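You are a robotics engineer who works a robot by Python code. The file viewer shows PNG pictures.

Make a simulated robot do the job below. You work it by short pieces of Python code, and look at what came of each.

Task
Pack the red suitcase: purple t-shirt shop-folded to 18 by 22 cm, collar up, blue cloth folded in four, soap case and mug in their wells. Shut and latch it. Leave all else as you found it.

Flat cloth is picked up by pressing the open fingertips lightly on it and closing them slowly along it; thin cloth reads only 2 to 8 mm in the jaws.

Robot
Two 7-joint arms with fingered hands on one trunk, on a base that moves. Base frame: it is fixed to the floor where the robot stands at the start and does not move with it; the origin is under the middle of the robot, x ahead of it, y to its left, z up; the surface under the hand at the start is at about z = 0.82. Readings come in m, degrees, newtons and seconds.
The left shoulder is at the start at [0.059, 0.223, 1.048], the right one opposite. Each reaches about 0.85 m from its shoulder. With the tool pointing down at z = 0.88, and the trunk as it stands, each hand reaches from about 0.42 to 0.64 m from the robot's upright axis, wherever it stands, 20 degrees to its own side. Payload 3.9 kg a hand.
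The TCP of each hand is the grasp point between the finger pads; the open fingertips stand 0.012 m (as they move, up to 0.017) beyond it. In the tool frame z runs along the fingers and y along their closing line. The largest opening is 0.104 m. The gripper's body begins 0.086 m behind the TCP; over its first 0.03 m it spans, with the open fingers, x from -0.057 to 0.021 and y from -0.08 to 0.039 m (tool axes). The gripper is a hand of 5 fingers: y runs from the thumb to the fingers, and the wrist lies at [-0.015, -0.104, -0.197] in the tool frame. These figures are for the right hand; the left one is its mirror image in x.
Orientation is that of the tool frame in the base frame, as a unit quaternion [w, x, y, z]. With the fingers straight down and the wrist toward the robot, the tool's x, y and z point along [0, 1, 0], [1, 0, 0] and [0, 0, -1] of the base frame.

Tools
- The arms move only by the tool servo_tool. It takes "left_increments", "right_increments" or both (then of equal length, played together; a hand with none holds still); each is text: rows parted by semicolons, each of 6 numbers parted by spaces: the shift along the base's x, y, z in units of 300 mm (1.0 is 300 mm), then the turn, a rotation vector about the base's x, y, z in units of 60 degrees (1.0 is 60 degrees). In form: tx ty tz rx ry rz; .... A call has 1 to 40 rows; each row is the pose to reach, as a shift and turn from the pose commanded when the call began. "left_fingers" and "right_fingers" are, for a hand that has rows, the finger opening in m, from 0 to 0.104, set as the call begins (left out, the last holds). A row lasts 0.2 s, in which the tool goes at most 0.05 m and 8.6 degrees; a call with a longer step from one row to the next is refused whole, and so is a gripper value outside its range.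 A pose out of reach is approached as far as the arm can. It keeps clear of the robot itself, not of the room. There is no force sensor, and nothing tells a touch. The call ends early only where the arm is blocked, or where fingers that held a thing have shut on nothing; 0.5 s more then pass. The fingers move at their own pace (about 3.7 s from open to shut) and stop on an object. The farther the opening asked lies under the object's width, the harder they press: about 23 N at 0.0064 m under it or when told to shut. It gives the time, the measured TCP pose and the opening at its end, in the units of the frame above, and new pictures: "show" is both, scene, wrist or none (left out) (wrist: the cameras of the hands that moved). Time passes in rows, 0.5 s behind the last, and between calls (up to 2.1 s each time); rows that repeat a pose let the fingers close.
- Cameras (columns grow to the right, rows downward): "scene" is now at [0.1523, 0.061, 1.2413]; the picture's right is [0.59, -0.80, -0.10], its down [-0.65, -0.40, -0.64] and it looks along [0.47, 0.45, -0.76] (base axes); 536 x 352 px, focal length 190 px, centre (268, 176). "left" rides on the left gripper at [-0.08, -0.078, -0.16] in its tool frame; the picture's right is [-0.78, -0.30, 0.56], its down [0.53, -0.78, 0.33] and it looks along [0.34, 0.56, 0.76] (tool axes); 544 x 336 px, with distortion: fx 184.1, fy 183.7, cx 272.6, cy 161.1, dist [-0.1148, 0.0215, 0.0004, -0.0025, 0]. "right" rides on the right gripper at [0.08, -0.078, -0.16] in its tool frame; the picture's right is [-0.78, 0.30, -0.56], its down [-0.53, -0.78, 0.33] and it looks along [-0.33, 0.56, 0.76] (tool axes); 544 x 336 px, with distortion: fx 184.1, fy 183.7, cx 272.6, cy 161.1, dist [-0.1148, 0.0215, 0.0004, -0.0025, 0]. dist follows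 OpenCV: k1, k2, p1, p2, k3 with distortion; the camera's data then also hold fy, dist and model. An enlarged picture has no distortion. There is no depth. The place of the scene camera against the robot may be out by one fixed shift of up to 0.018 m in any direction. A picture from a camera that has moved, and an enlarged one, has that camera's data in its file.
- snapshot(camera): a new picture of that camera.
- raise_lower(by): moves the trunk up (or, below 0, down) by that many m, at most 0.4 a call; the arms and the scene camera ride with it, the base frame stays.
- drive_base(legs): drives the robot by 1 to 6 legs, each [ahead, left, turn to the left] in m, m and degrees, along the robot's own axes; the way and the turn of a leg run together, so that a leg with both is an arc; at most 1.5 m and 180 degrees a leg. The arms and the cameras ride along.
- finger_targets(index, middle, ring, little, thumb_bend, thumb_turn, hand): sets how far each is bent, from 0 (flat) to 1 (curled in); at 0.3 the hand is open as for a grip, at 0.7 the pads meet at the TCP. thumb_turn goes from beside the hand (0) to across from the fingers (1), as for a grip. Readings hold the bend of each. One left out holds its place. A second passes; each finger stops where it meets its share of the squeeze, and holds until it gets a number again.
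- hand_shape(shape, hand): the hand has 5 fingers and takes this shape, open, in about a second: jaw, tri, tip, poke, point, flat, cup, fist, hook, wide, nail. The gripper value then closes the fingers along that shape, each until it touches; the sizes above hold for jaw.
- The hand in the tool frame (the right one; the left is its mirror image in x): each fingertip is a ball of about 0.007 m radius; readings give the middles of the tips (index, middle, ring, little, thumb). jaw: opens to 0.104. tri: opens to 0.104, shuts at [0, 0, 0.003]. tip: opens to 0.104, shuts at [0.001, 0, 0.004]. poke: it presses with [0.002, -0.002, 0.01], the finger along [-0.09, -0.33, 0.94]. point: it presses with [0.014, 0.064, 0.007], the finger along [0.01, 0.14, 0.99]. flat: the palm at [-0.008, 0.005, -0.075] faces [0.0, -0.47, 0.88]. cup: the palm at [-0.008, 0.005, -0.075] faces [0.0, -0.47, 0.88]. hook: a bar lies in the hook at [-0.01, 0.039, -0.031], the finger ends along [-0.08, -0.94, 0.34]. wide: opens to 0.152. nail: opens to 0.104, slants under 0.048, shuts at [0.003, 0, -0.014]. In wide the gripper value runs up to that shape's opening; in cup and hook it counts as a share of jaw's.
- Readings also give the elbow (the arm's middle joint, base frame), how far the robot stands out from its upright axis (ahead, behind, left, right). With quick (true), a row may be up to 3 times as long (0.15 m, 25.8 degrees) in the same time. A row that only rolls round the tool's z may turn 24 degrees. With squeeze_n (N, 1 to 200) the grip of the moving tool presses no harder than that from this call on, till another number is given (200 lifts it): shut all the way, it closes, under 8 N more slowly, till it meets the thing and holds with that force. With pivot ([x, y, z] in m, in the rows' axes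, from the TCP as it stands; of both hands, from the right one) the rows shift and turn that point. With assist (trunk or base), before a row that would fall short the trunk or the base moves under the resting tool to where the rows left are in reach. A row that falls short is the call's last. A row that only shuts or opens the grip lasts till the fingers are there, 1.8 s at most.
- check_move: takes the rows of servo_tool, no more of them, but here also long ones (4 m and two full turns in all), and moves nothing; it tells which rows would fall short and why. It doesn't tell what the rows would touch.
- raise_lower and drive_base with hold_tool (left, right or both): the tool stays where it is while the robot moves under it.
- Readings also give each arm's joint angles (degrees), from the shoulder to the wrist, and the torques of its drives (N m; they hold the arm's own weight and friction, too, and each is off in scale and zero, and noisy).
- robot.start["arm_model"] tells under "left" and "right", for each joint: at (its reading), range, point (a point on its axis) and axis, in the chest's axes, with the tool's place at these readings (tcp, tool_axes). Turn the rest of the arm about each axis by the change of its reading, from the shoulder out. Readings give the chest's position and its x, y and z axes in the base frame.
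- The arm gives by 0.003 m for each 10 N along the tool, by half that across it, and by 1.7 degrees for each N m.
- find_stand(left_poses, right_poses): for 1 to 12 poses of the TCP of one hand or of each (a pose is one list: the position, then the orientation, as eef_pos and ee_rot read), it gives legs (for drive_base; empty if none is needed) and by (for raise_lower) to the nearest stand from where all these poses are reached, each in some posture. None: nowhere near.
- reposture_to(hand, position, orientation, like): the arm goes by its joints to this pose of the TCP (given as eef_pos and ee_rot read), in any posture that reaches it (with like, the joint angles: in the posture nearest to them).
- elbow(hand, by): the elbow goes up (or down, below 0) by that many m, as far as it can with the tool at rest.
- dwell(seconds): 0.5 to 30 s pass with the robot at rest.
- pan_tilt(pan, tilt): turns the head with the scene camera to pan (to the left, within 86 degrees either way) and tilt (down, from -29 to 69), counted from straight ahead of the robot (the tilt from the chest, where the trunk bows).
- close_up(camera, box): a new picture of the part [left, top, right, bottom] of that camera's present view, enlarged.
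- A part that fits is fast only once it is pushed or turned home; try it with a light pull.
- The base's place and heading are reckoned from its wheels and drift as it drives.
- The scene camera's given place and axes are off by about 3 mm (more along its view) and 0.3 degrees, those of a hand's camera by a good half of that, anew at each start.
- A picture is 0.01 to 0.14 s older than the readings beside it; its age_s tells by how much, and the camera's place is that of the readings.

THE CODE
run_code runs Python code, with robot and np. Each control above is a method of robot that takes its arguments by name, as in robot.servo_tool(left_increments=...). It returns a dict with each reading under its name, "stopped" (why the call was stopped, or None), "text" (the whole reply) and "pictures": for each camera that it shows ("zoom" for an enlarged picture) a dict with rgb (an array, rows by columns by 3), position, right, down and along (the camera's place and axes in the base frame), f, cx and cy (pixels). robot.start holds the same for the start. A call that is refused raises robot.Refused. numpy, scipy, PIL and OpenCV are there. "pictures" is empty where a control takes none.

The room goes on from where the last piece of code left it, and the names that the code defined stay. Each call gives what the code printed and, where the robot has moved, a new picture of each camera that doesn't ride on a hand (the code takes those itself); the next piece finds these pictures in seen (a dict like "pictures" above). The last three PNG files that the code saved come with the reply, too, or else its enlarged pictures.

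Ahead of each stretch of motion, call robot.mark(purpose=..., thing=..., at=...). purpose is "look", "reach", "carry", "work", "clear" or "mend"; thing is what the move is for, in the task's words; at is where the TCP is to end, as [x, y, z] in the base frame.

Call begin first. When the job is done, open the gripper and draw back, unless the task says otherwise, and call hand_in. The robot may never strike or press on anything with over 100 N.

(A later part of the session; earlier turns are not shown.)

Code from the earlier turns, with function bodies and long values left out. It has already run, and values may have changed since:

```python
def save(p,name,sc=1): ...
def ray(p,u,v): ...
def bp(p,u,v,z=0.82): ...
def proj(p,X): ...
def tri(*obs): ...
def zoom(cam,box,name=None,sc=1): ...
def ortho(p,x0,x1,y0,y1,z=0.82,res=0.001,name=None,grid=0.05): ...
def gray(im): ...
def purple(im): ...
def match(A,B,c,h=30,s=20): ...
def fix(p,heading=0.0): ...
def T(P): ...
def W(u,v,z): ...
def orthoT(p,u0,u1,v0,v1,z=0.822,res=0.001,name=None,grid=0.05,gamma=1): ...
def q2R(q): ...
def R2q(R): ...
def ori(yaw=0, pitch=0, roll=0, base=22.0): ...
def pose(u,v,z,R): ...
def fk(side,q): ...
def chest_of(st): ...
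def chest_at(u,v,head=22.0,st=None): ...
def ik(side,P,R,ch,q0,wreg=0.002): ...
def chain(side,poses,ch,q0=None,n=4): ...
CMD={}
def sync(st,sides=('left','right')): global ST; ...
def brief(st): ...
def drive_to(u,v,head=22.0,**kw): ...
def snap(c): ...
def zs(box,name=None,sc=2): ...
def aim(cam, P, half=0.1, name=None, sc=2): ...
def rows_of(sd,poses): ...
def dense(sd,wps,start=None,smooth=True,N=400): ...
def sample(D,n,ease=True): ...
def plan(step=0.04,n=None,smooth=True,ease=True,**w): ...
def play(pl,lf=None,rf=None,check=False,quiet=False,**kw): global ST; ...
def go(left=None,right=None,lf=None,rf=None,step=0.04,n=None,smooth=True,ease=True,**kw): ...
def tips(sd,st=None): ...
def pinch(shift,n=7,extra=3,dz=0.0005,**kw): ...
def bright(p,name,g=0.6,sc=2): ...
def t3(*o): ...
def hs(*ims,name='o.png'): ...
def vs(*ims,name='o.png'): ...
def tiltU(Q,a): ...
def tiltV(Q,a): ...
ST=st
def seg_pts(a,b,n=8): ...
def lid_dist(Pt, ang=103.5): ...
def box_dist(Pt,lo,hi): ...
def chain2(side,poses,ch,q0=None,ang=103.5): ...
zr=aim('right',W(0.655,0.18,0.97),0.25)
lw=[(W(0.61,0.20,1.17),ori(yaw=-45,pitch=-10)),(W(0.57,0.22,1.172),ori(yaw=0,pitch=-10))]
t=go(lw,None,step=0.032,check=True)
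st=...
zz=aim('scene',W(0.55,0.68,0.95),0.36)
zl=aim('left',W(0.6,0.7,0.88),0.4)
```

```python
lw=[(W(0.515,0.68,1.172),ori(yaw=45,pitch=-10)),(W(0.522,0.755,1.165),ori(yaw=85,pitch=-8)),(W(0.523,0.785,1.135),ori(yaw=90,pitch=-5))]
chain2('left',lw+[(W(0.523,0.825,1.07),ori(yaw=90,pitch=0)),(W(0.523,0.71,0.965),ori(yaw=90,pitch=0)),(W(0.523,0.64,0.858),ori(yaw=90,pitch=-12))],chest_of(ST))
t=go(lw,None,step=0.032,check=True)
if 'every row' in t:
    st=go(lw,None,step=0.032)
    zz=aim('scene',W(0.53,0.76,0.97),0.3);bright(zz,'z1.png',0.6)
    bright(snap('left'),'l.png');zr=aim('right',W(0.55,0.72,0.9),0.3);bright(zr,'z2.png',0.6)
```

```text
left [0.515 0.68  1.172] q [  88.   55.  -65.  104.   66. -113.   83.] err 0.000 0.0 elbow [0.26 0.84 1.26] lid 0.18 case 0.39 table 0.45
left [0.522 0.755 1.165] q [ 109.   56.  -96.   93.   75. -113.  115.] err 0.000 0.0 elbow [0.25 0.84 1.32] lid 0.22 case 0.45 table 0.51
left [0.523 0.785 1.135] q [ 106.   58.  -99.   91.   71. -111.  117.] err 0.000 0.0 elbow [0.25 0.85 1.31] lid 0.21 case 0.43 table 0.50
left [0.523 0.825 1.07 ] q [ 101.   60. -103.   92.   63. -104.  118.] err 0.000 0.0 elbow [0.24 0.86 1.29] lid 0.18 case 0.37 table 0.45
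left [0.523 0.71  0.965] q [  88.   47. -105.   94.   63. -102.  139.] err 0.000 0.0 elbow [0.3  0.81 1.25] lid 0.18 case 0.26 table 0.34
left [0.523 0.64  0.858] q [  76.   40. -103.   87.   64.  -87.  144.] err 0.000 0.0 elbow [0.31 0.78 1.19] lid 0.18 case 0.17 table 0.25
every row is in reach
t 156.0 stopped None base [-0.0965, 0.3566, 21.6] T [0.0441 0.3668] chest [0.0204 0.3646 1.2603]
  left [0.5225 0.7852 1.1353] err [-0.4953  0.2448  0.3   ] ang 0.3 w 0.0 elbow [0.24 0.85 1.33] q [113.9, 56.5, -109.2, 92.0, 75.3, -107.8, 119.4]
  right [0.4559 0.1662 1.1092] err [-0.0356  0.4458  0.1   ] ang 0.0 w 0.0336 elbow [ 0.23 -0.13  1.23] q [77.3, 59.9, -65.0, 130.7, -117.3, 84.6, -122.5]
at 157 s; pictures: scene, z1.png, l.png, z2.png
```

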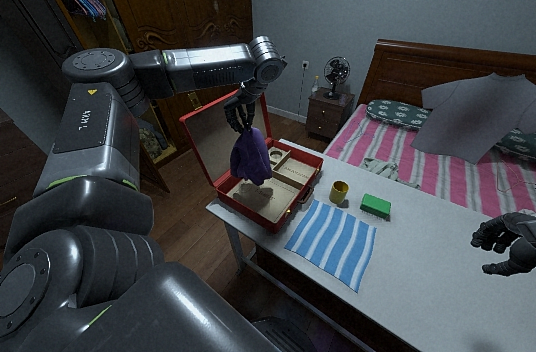

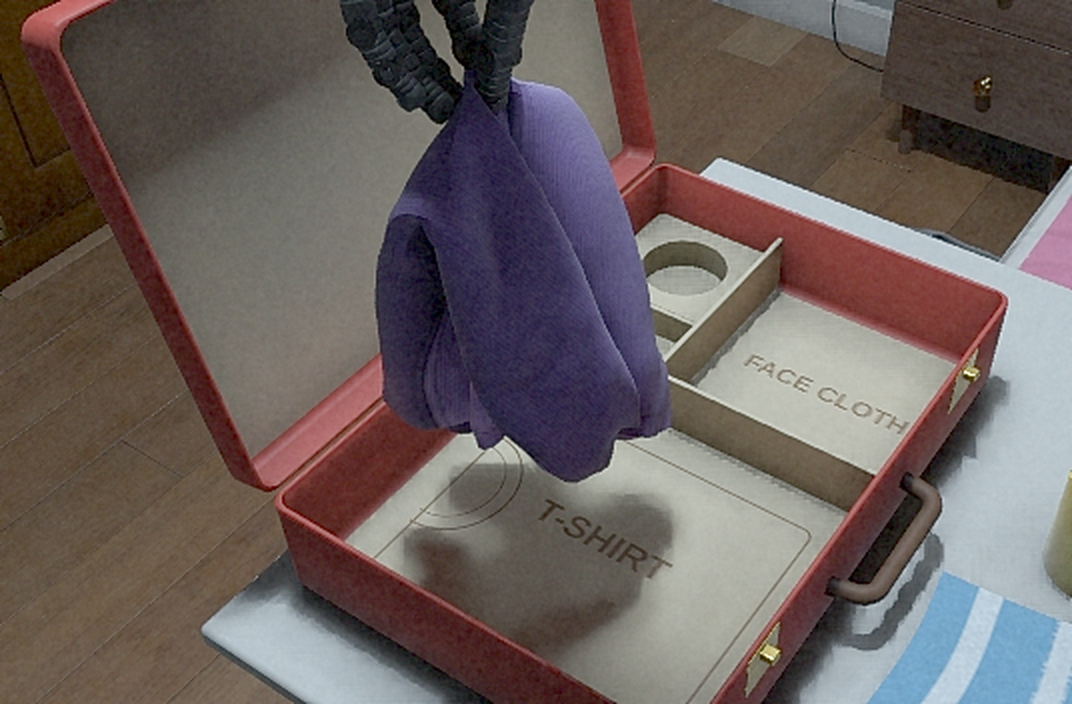

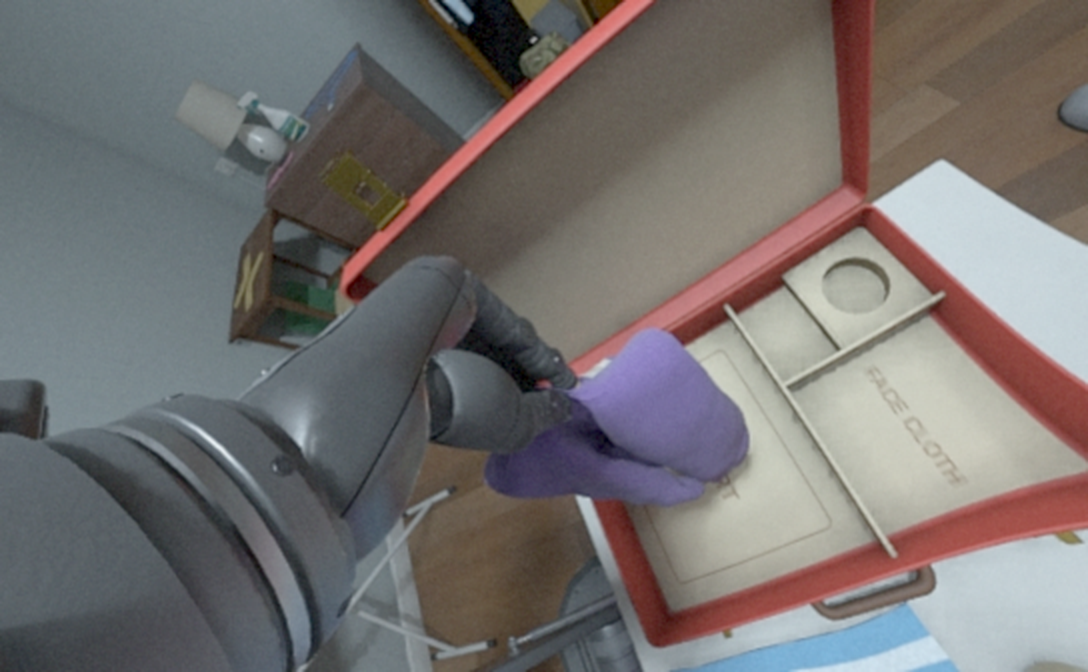

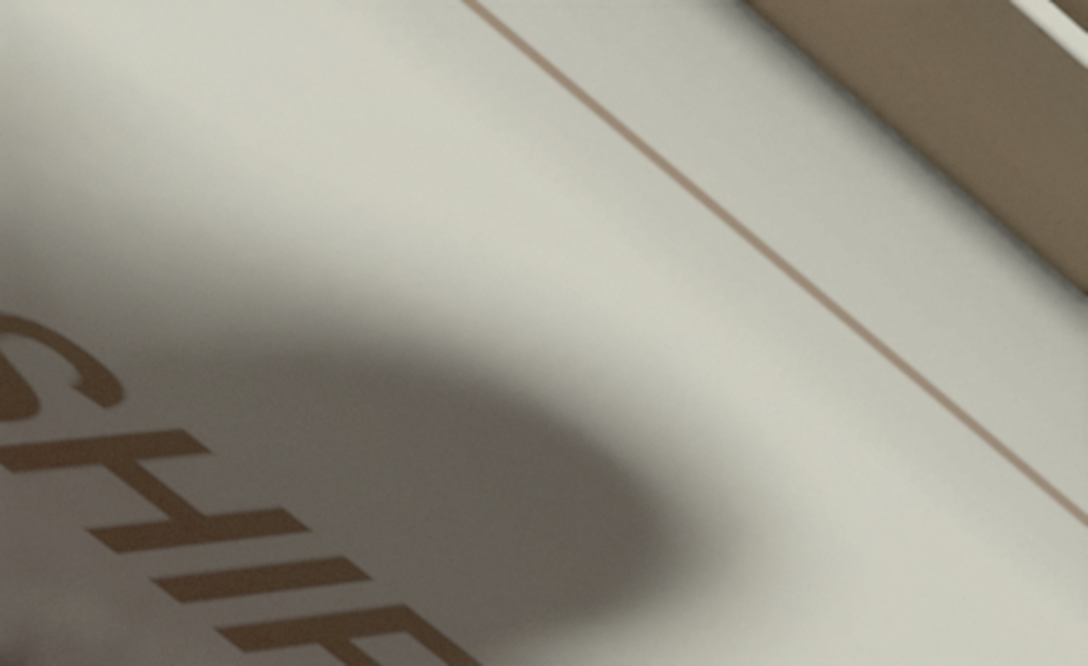

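```python
robot.mark(purpose='mend',thing='purple t-shirt, pleated while hanging; spread it on the table',at=list(map(float,W(0.47,-0.12,0.85))))
lw=[(W(0.53,0.74,1.172),ori(yaw=78,pitch=-8)),(W(0.56,0.64,1.178),ori(yaw=45,pitch=-8))]
c2=chest_at(0.09,-0.12,21.9)
q=chain2('left',lw,chest_of(ST))
chain2('left',[(W(0.605,0.153,1.178),ori(yaw=45,pitch=-8)),(W(0.775,0.185,1.11),ori(yaw=45,pitch=-3)),(W(0.74,0.15,1.04),ori(yaw=45,pitch=0)),(W(0.62,0.03,0.92),ori(yaw=45,pitch=10)),(W(0.47,-0.12,0.85),ori(yaw=45,pitch=20))],c2,q)
t=go(lw,None,step=0.032,check=True)
if 'every row' in t:
    st=go(lw,None,step=0.032)
    st=drive_to(0.09,-0.12,head=21.9);brief(st)
    st=robot.pan_tilt(pan=5,tilt=50);sync(st)
    zz=aim('scene',W(0.62,0.12,1.0),0.35);bright(zz,'z1.png',0.6)
    bright(snap('right'),'r.png')
```

```text
left [0.53  0.74  1.172] q [ 117.   54. -106.   93.   79. -107.  111.] err 0.000 0.0 elbow [0.25 0.84 1.35] lid 0.24 case 0.47 table 0.52
left [0.56  0.64  1.178] q [ 115.   46. -102.   95.   78.  -95.   91.] err 0.000 0.0 elbow [0.28 0.81 1.36] lid 0.25 case 0.47 table 0.52
left [0.605 0.153 1.178] q [ 115.   46. -102.   95.   79.  -95.   91.] err 0.000 0.0 elbow [0.33 0.32 1.36] lid 0.64 case 0.53 table 0.50
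left [0.775 0.185 1.11 ] q [ 101.   24. -105.   46.   73.  -76.   70.] err 0.000 0.0 elbow [0.41 0.22 1.31] lid 0.73 case 0.55 table 0.48
left [0.74 0.15 1.04] q [  97.   29. -109.   66.   65.  -75.   89.] err 0.000 0.0 elbow [0.4  0.24 1.29] lid 0.70 case 0.52 table 0.42
left [0.62 0.03 0.92] q [  86.   21. -115.   92.   45.  -91.  128.] err 0.000 0.0 elbow [0.42 0.2  1.23] lid 0.73 case 0.51 table 0.28
left [ 0.47 -0.12  0.85] q [  72.  -10. -123.   88.   46. -113.  155.] err 0.000 0.0 elbow [0.41 0.03 1.15] lid 0.87 case 0.60 table 0.18
every row is in reach
t 160.1 stopped None base [-0.0965, 0.3566, 21.6] T [0.0441 0.3668] chest [0.0205 0.3639 1.2594]
  left [0.5589 0.6388 1.1784] err [-1.1238 -1.2472  0.4   ] ang 0.3 w 0.0 elbow [0.28 0.81 1.36] q [116.0, 46.5, -102.9, 96.1, 79.1, -95.2, 91.2]
  right [0.4556 0.1657 1.1092] err [-0.2604 -0.1105  0.1   ] ang 0.0 w 0.0336 elbow [ 0.23 -0.13  1.23] q [77.4, 59.9, -64.9, 130.8, -117.2, 84.7, -122.5]
t 163.9 stopped None base [0.1337, -0.072, 22.0] T [ 0.097  -0.1168] chest [ 0.0681 -0.1153  1.2594]
  left [0.6058 0.1612 1.1781] err [0. 0. 0.] ang 0.0 w 0.0 elbow [0.33 0.33 1.36] q [116.0, 46.3, -103.0, 96.1, 78.8, -95.5, 91.4]
  right [ 0.5041 -0.3119  1.109 ] err [0. 0. 0.] ang 0.0 w 0.0336 elbow [ 0.28 -0.61  1.23] q [77.4, 59.9, -65.0, 130.7, -117.2, 84.7, -122.6]
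at 166 s; pictures: scene, z1.png, r.png
```

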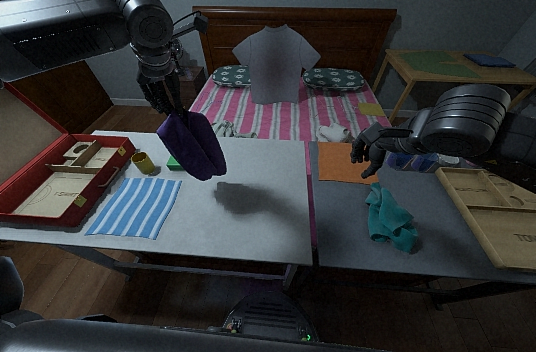

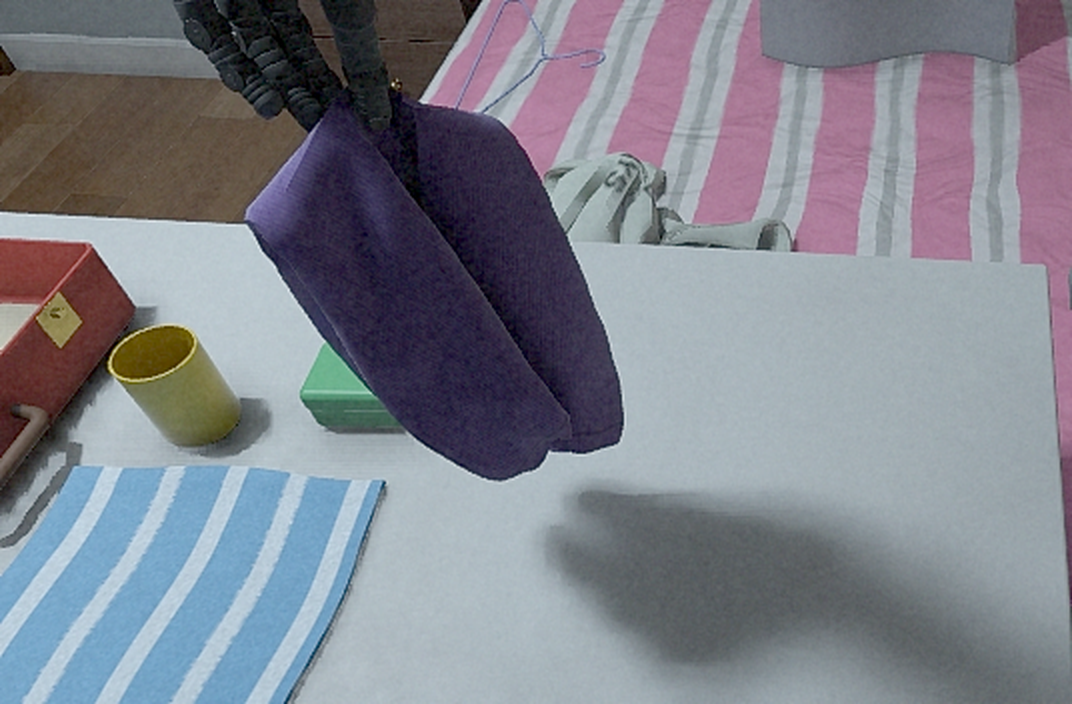

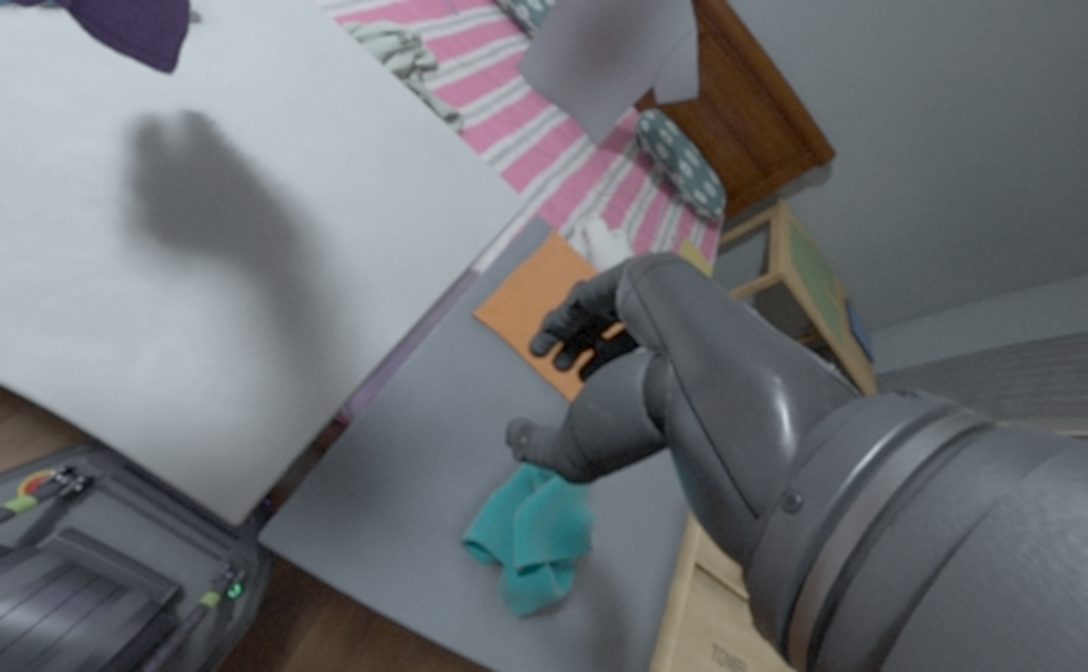

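```python
lw=[(W(0.73,0.165,1.15),ori(yaw=45,pitch=-5)),(W(0.787,0.165,1.10),ori(yaw=45,pitch=-3)),(W(0.772,0.15,1.06),ori(yaw=45,pitch=0)),(W(0.715,0.095,1.005),ori(yaw=45,pitch=4)),(W(0.615,-0.005,0.945),ori(yaw=45,pitch=10))]
t=go(lw,None,step=0.028,check=True)
if 'every row' in t:
    st=go(lw,None,step=0.028)
    zz=aim('scene',W(0.67,0.05,0.87),0.25);bright(zz,'z1.png',0.6)
    bright(snap('right'),'r.png');bright(snap('left'),'l.png')
```

```text
every row is in reach
t 173.5 stopped None base [0.1337, -0.072, 22.0] T [ 0.097  -0.1168] chest [ 0.0682 -0.1169  1.2603]
  left [ 0.6148 -0.0049  0.9445] err [-0.1574  0.1206 -0.5   ] ang 0.1 w 0.0 elbow [0.43 0.17 1.25] q [90.2, 14.5, -115.6, 92.0, 51.0, -93.7, 130.6]
  right [ 0.5039 -0.3132  1.109 ] err [-0.0037 -1.077  -0.2   ] ang 0.1 w 0.0336 elbow [ 0.28 -0.61  1.23] q [77.3, 59.9, -65.0, 130.8, -117.3, 84.7, -122.5]
at 173 s; pictures: scene, z1.png, r.png, l.png
```

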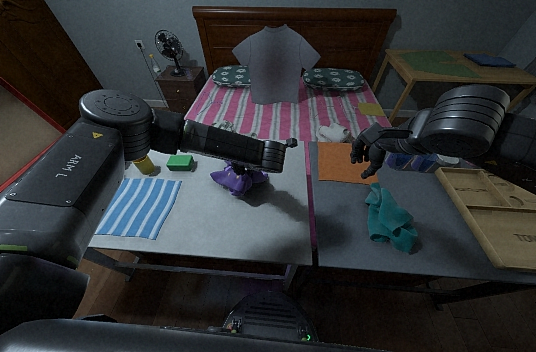

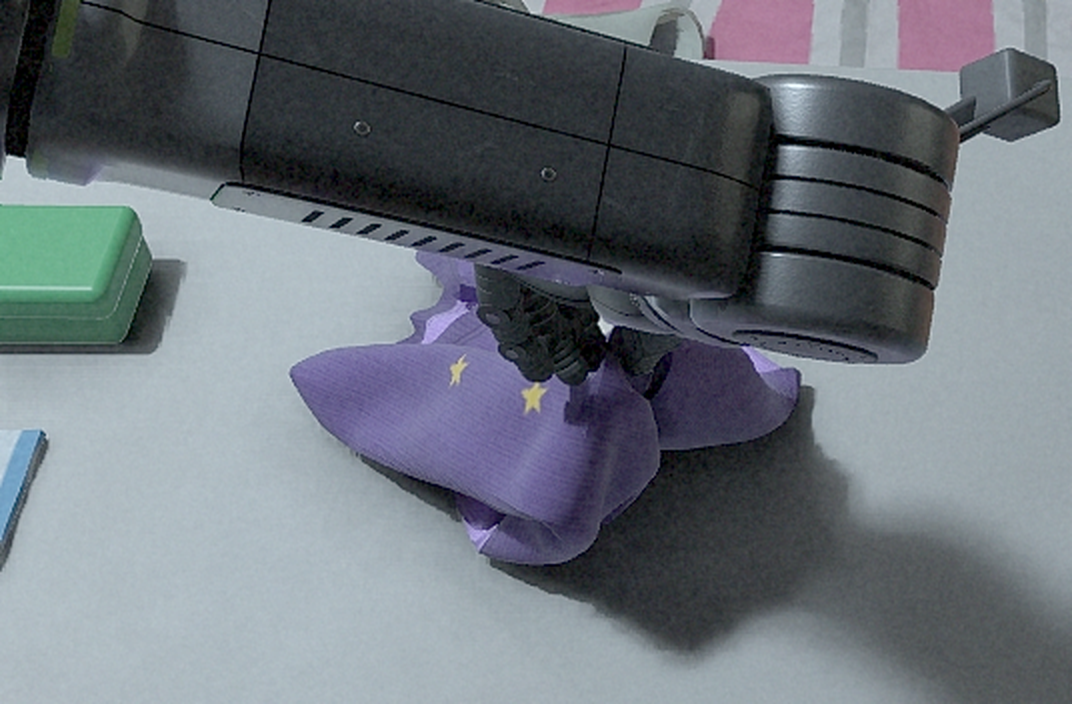

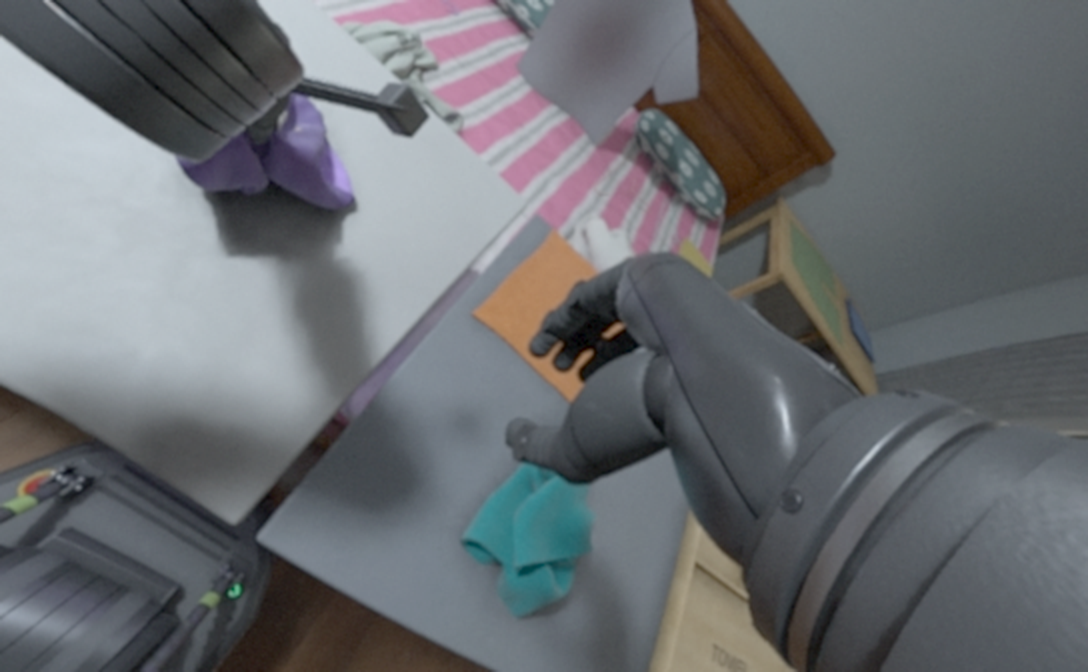

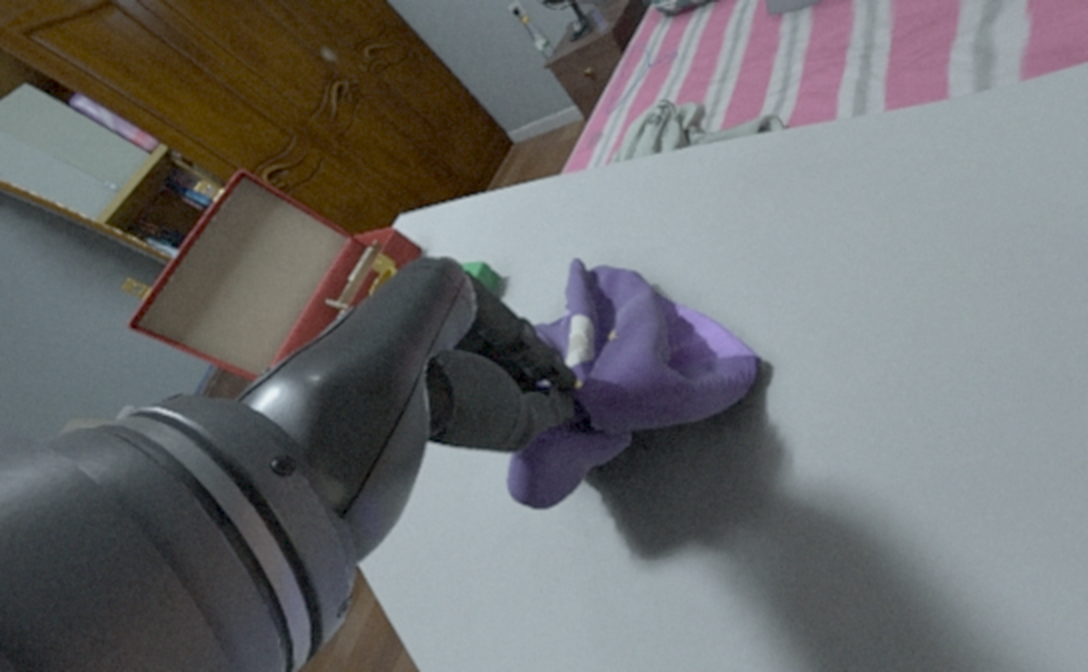

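```python
lw=[(W(0.55,-0.07,0.935),ori(yaw=45,pitch=12)),(W(0.50,-0.12,0.895),ori(yaw=45,pitch=14)),(W(0.468,-0.15,0.86),ori(yaw=45,pitch=14))]
t=go(lw,None,step=0.028,check=True)
if 'every row' in t:
    st=go(lw,None,step=0.028)
    zz=aim('scene',W(0.55,-0.07,0.85),0.25);bright(zz,'z1.png',0.6)
    bright(snap('right'),'r.png');bright(snap('left'),'l.png')
```

```text
every row is in reach
t 175.7 stopped None base [0.1337, -0.072, 22.0] T [ 0.097  -0.1168] chest [ 0.0676 -0.1179  1.2596]
  left [ 0.4685 -0.1499  0.8596] err [ 0.4568  0.0977 -0.4   ] ang 0.1 w 0.0 elbow [0.4  0.04 1.13] q [67.8, -9.0, -112.6, 86.5, 41.4, -115.1, 147.2]
  right [ 0.5037 -0.3132  1.1089] err [-0.1339 -1.1323 -0.3   ] ang 0.1 w 0.0336 elbow [ 0.28 -0.61  1.23] q [77.5, 59.6, -65.0, 130.7, -117.3, 84.9, -122.4]
at 176 s; pictures: scene, z1.png, r.png, l.png
```

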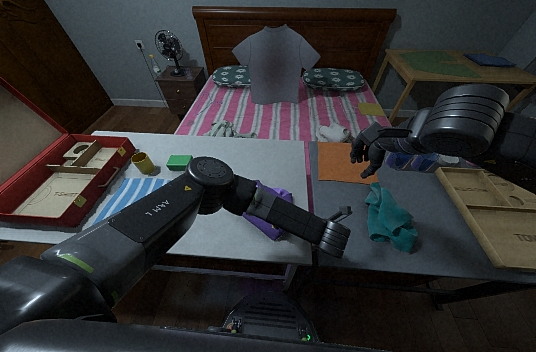

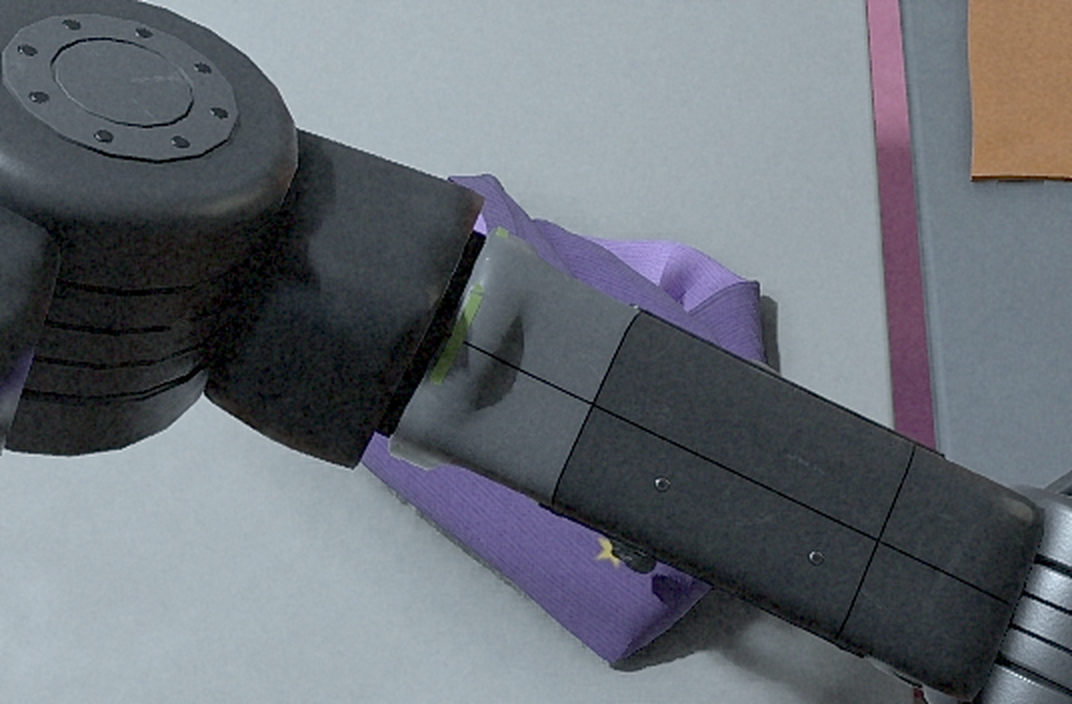

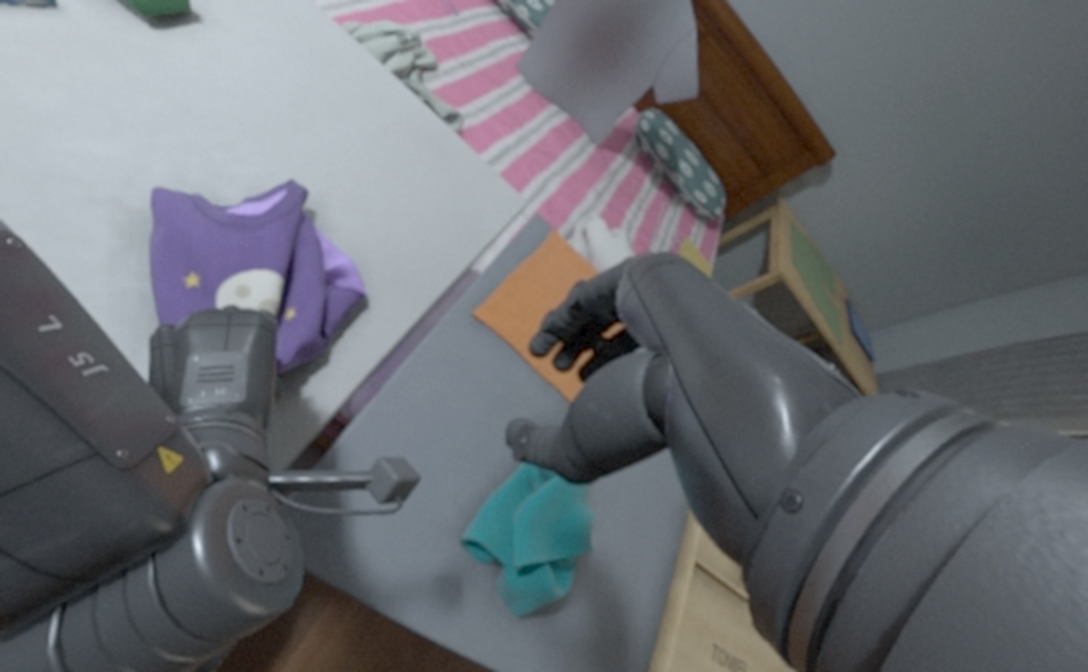

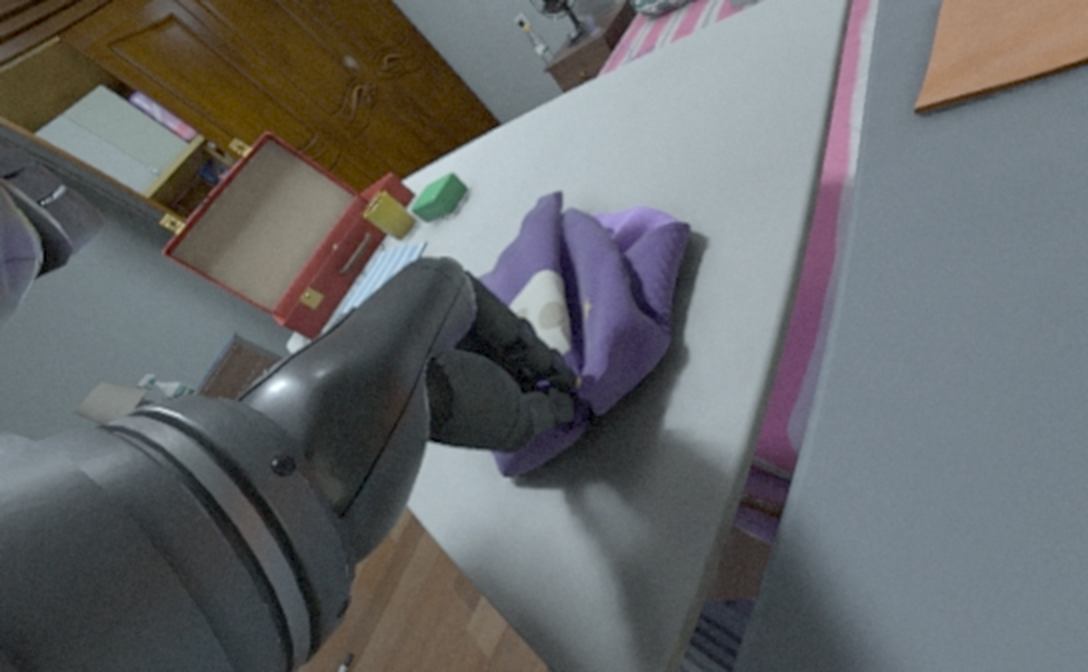

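```python
w0=(W(0.462,-0.156,0.848),ori(yaw=45,pitch=12))
pl=plan(n=5,left=[w0],ease=False)
pl['left']+=sample(dense('left',[(W(0.456,-0.16,0.89),ori(yaw=45,pitch=8)),(W(0.48,-0.05,0.96),ori(yaw=15,pitch=0)),(W(0.51,0.14,0.98),ori(yaw=-25,pitch=0))],start=w0),14)
t=play(pl,check=True)
if 'every row' in t:
    st=play(pl,lf=0.034)
    zz=aim('scene',W(0.55,-0.07,0.85),0.22);bright(zz,'z1.png',0.6)
    zr=aim('right',W(0.55,-0.07,0.84),0.2);bright(zr,'z2.png',0.6)
    hs(orthoT(zz,0.36,0.75,-0.26,0.12,z=0.83,res=0.0006,grid=0.05,gamma=0.6),orthoT(zr,0.36,0.75,-0.26,0.12,z=0.83,res=0.0006,grid=0.05,gamma=0.6))
```

```text
every row is in reach
t 181.5 stopped None base [0.1337, -0.072, 22.0] T [ 0.097  -0.1168] chest [ 0.0671 -0.1151  1.2594]
  left [0.5097 0.1403 0.9794] err [-0.3341  0.2912 -0.6   ] ang 0.3 w 0.0365 elbow [0.23 0.41 1.27] q [99.9, 71.5, -118.2, 122.9, 57.7, -41.1, 40.8]
  right [ 0.5034 -0.3118  1.1094] err [-0.5188  0.3175  0.2   ] ang 0.0 w 0.0336 elbow [ 0.28 -0.61  1.23] q [77.6, 59.9, -65.2, 130.7, -117.1, 84.6, -122.5]
at 182 s; pictures: scene, z1.png, z2.png, o.png
```

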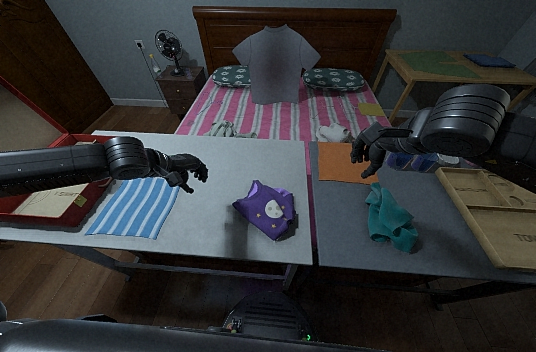

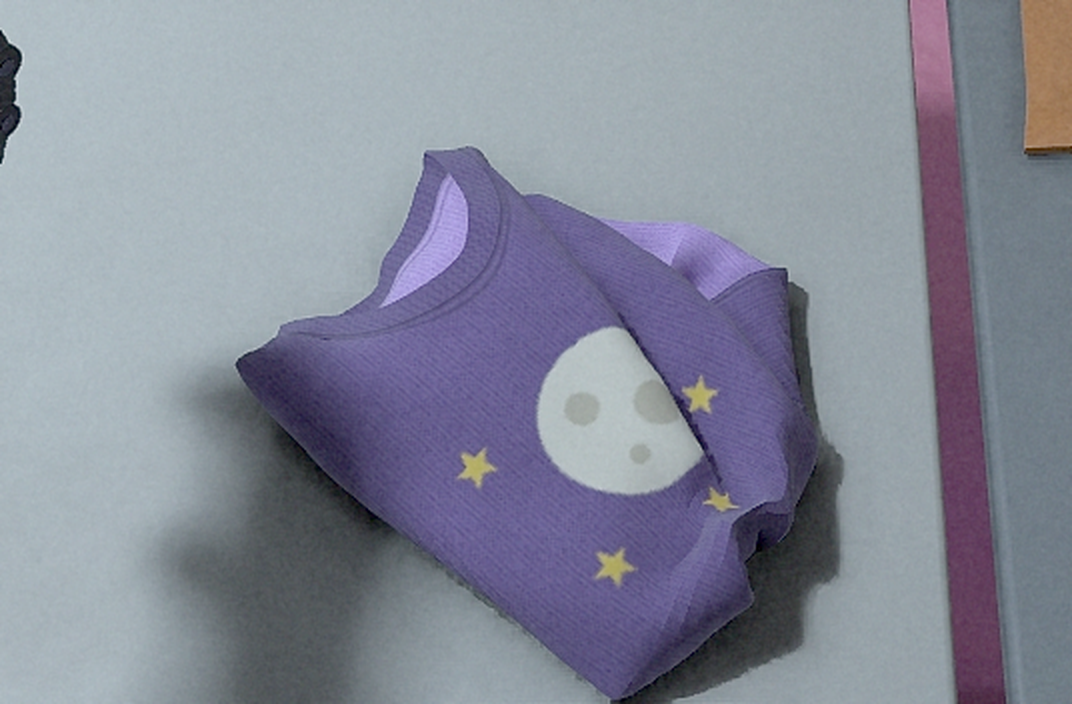

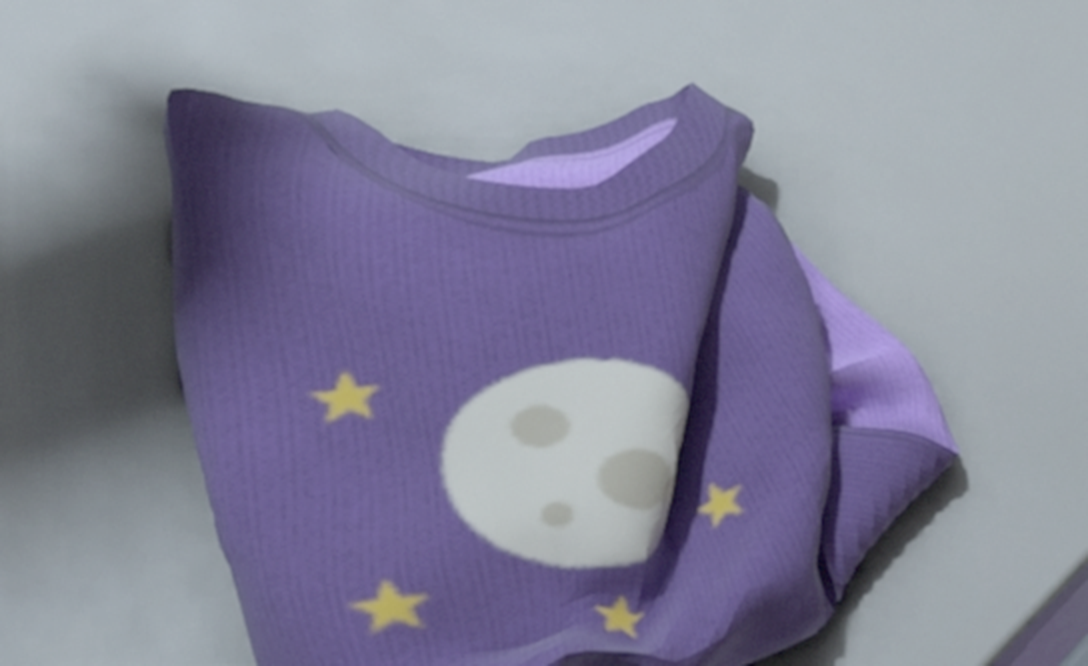

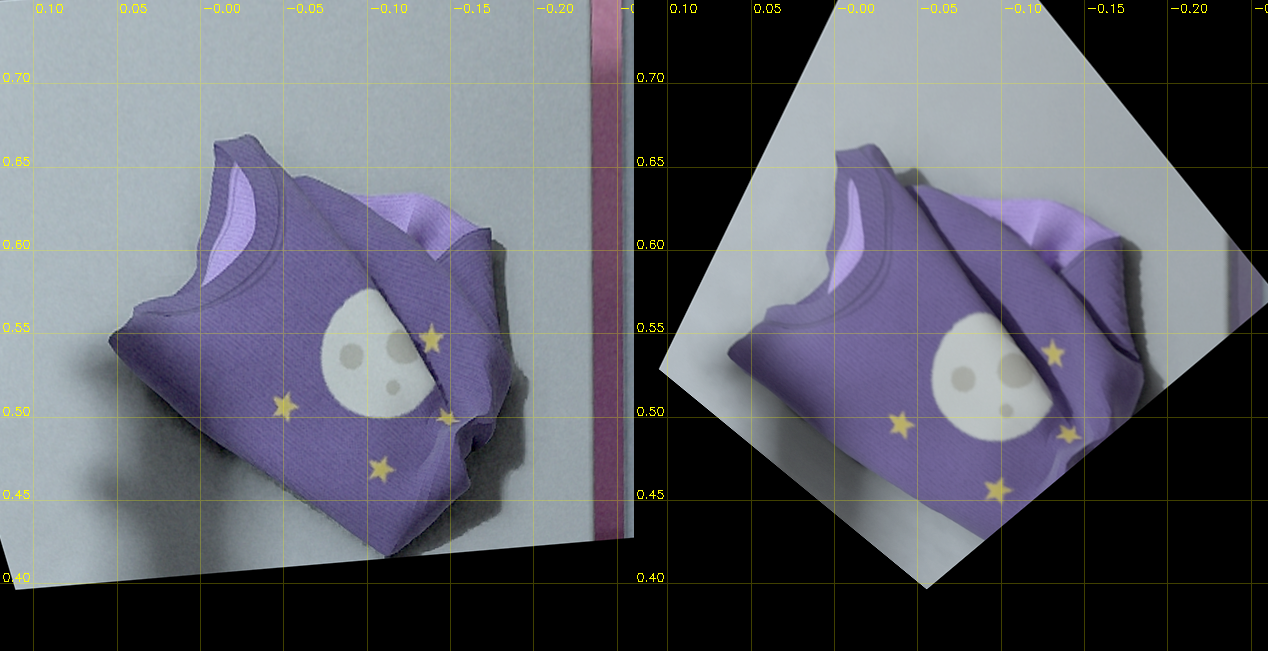

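```python
zz=aim('scene',W(0.60,0.0,0.85),0.12);bright(zz,'z1.png',0.55)
zr=aim('right',W(0.60,0.0,0.85),0.13);bright(zr,'z2.png',0.55)
zl=aim('left',W(0.60,0.0,0.85),0.12);bright(zl,'z3.png',0.55)
```

```text
at 182 s; pictures: z1.png, z2.png, z3.png
```

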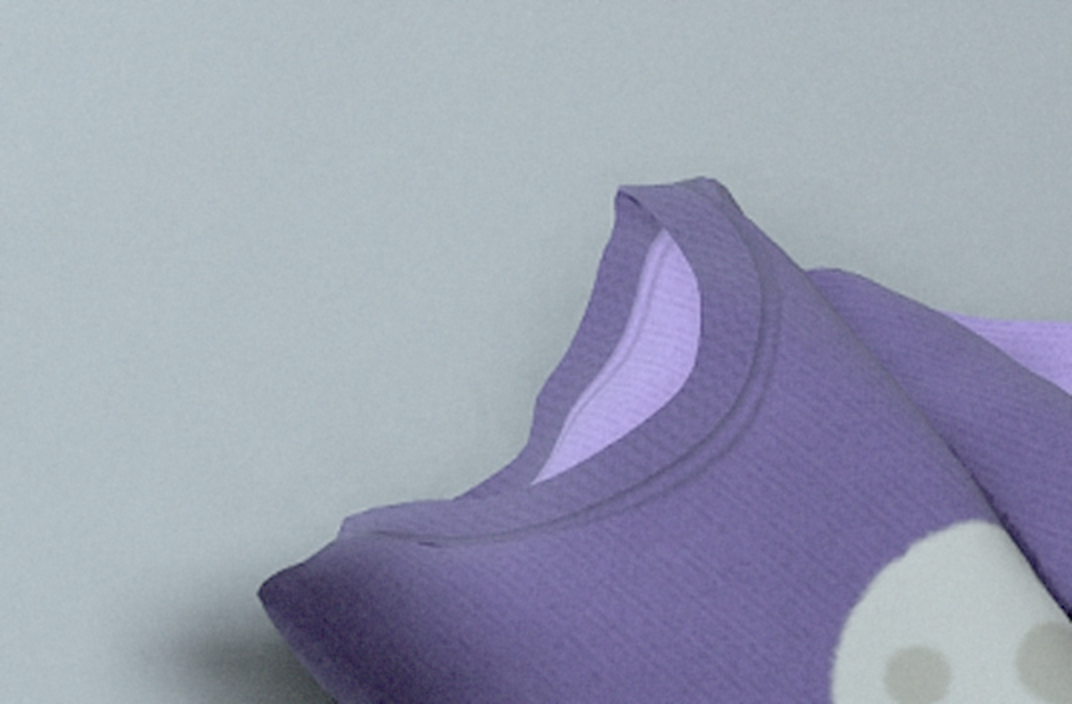

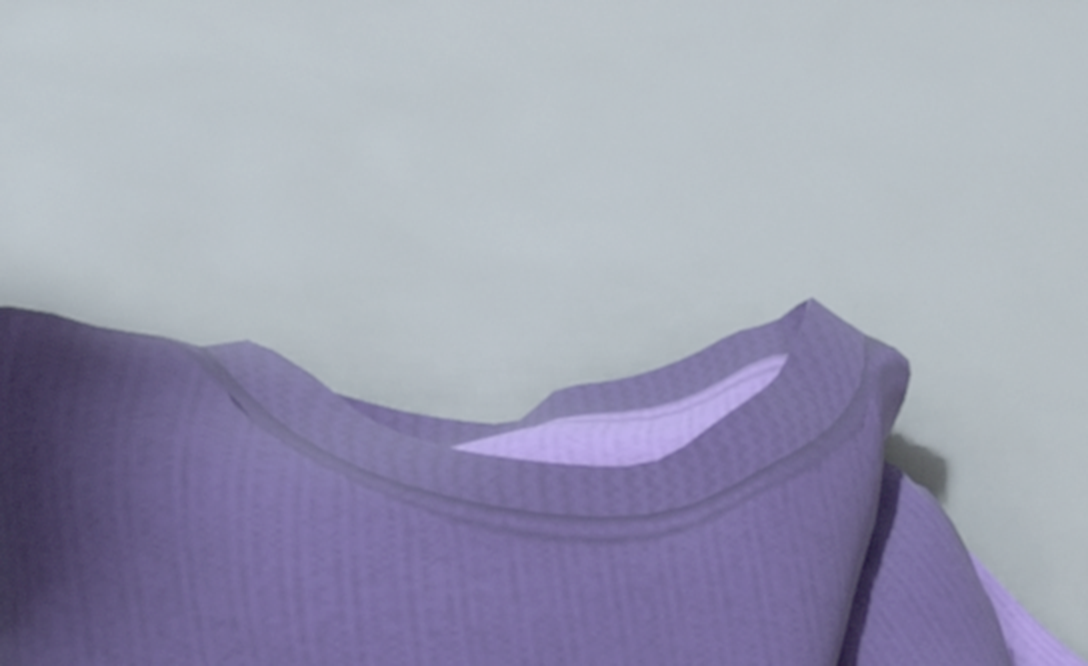

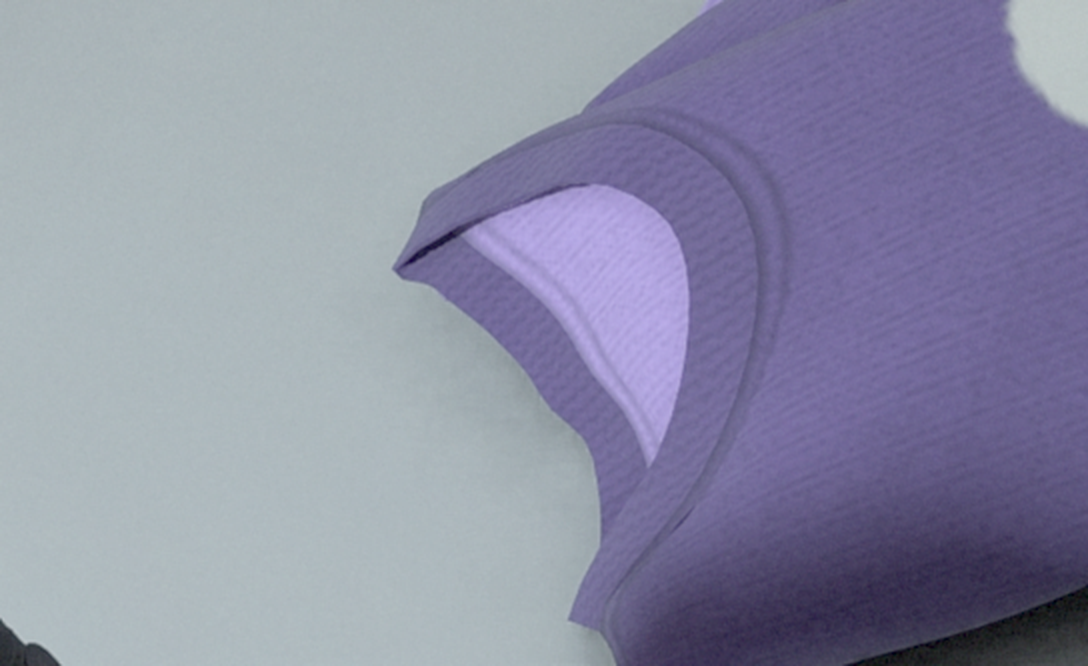

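```python
t3((zz,620,187),(zr,812,298),(zl,394,268))
t3((zz,715,180),(zr,908,362),(zl,428,195))
t3((zz,343,520),(zr,248,341),(zl,569,618))
t3((zz,432,545),(zr,237,403),(zl,683,517))
t3((zz,533,484),(zr,455,448),(zl,650,466))
t3((zz,820,270),(zr,890,463))
z4=aim('left',W(0.52,0.03,0.85),0.14);bright(z4,'z3.png',0.55)
z5=aim('right',W(0.54,0.03,0.85),0.14);bright(z5,'z2.png',0.55)
z6=aim('scene',W(0.53,0.02,0.85),0.12);bright(z6,'z1.png',0.55)
```

```text
[ 0.6512 -0.0101  0.8437] [0.0023 0.0013 0.0025]
[ 0.6571 -0.0316  0.8412] [0.0025 0.0011 0.002 ]
[0.566  0.0421 0.8252] [0.0021 0.0009 0.0024]
[0.5472 0.0168 0.8479] [0.0025 0.0012 0.0024]
[0.5741 0.0024 0.8277] [0.0056 0.0019 0.0058]
[ 0.6177 -0.0618  0.8669] [0.002 0.002]
at 182 s; pictures: z3.png, z2.png, z1.png
```

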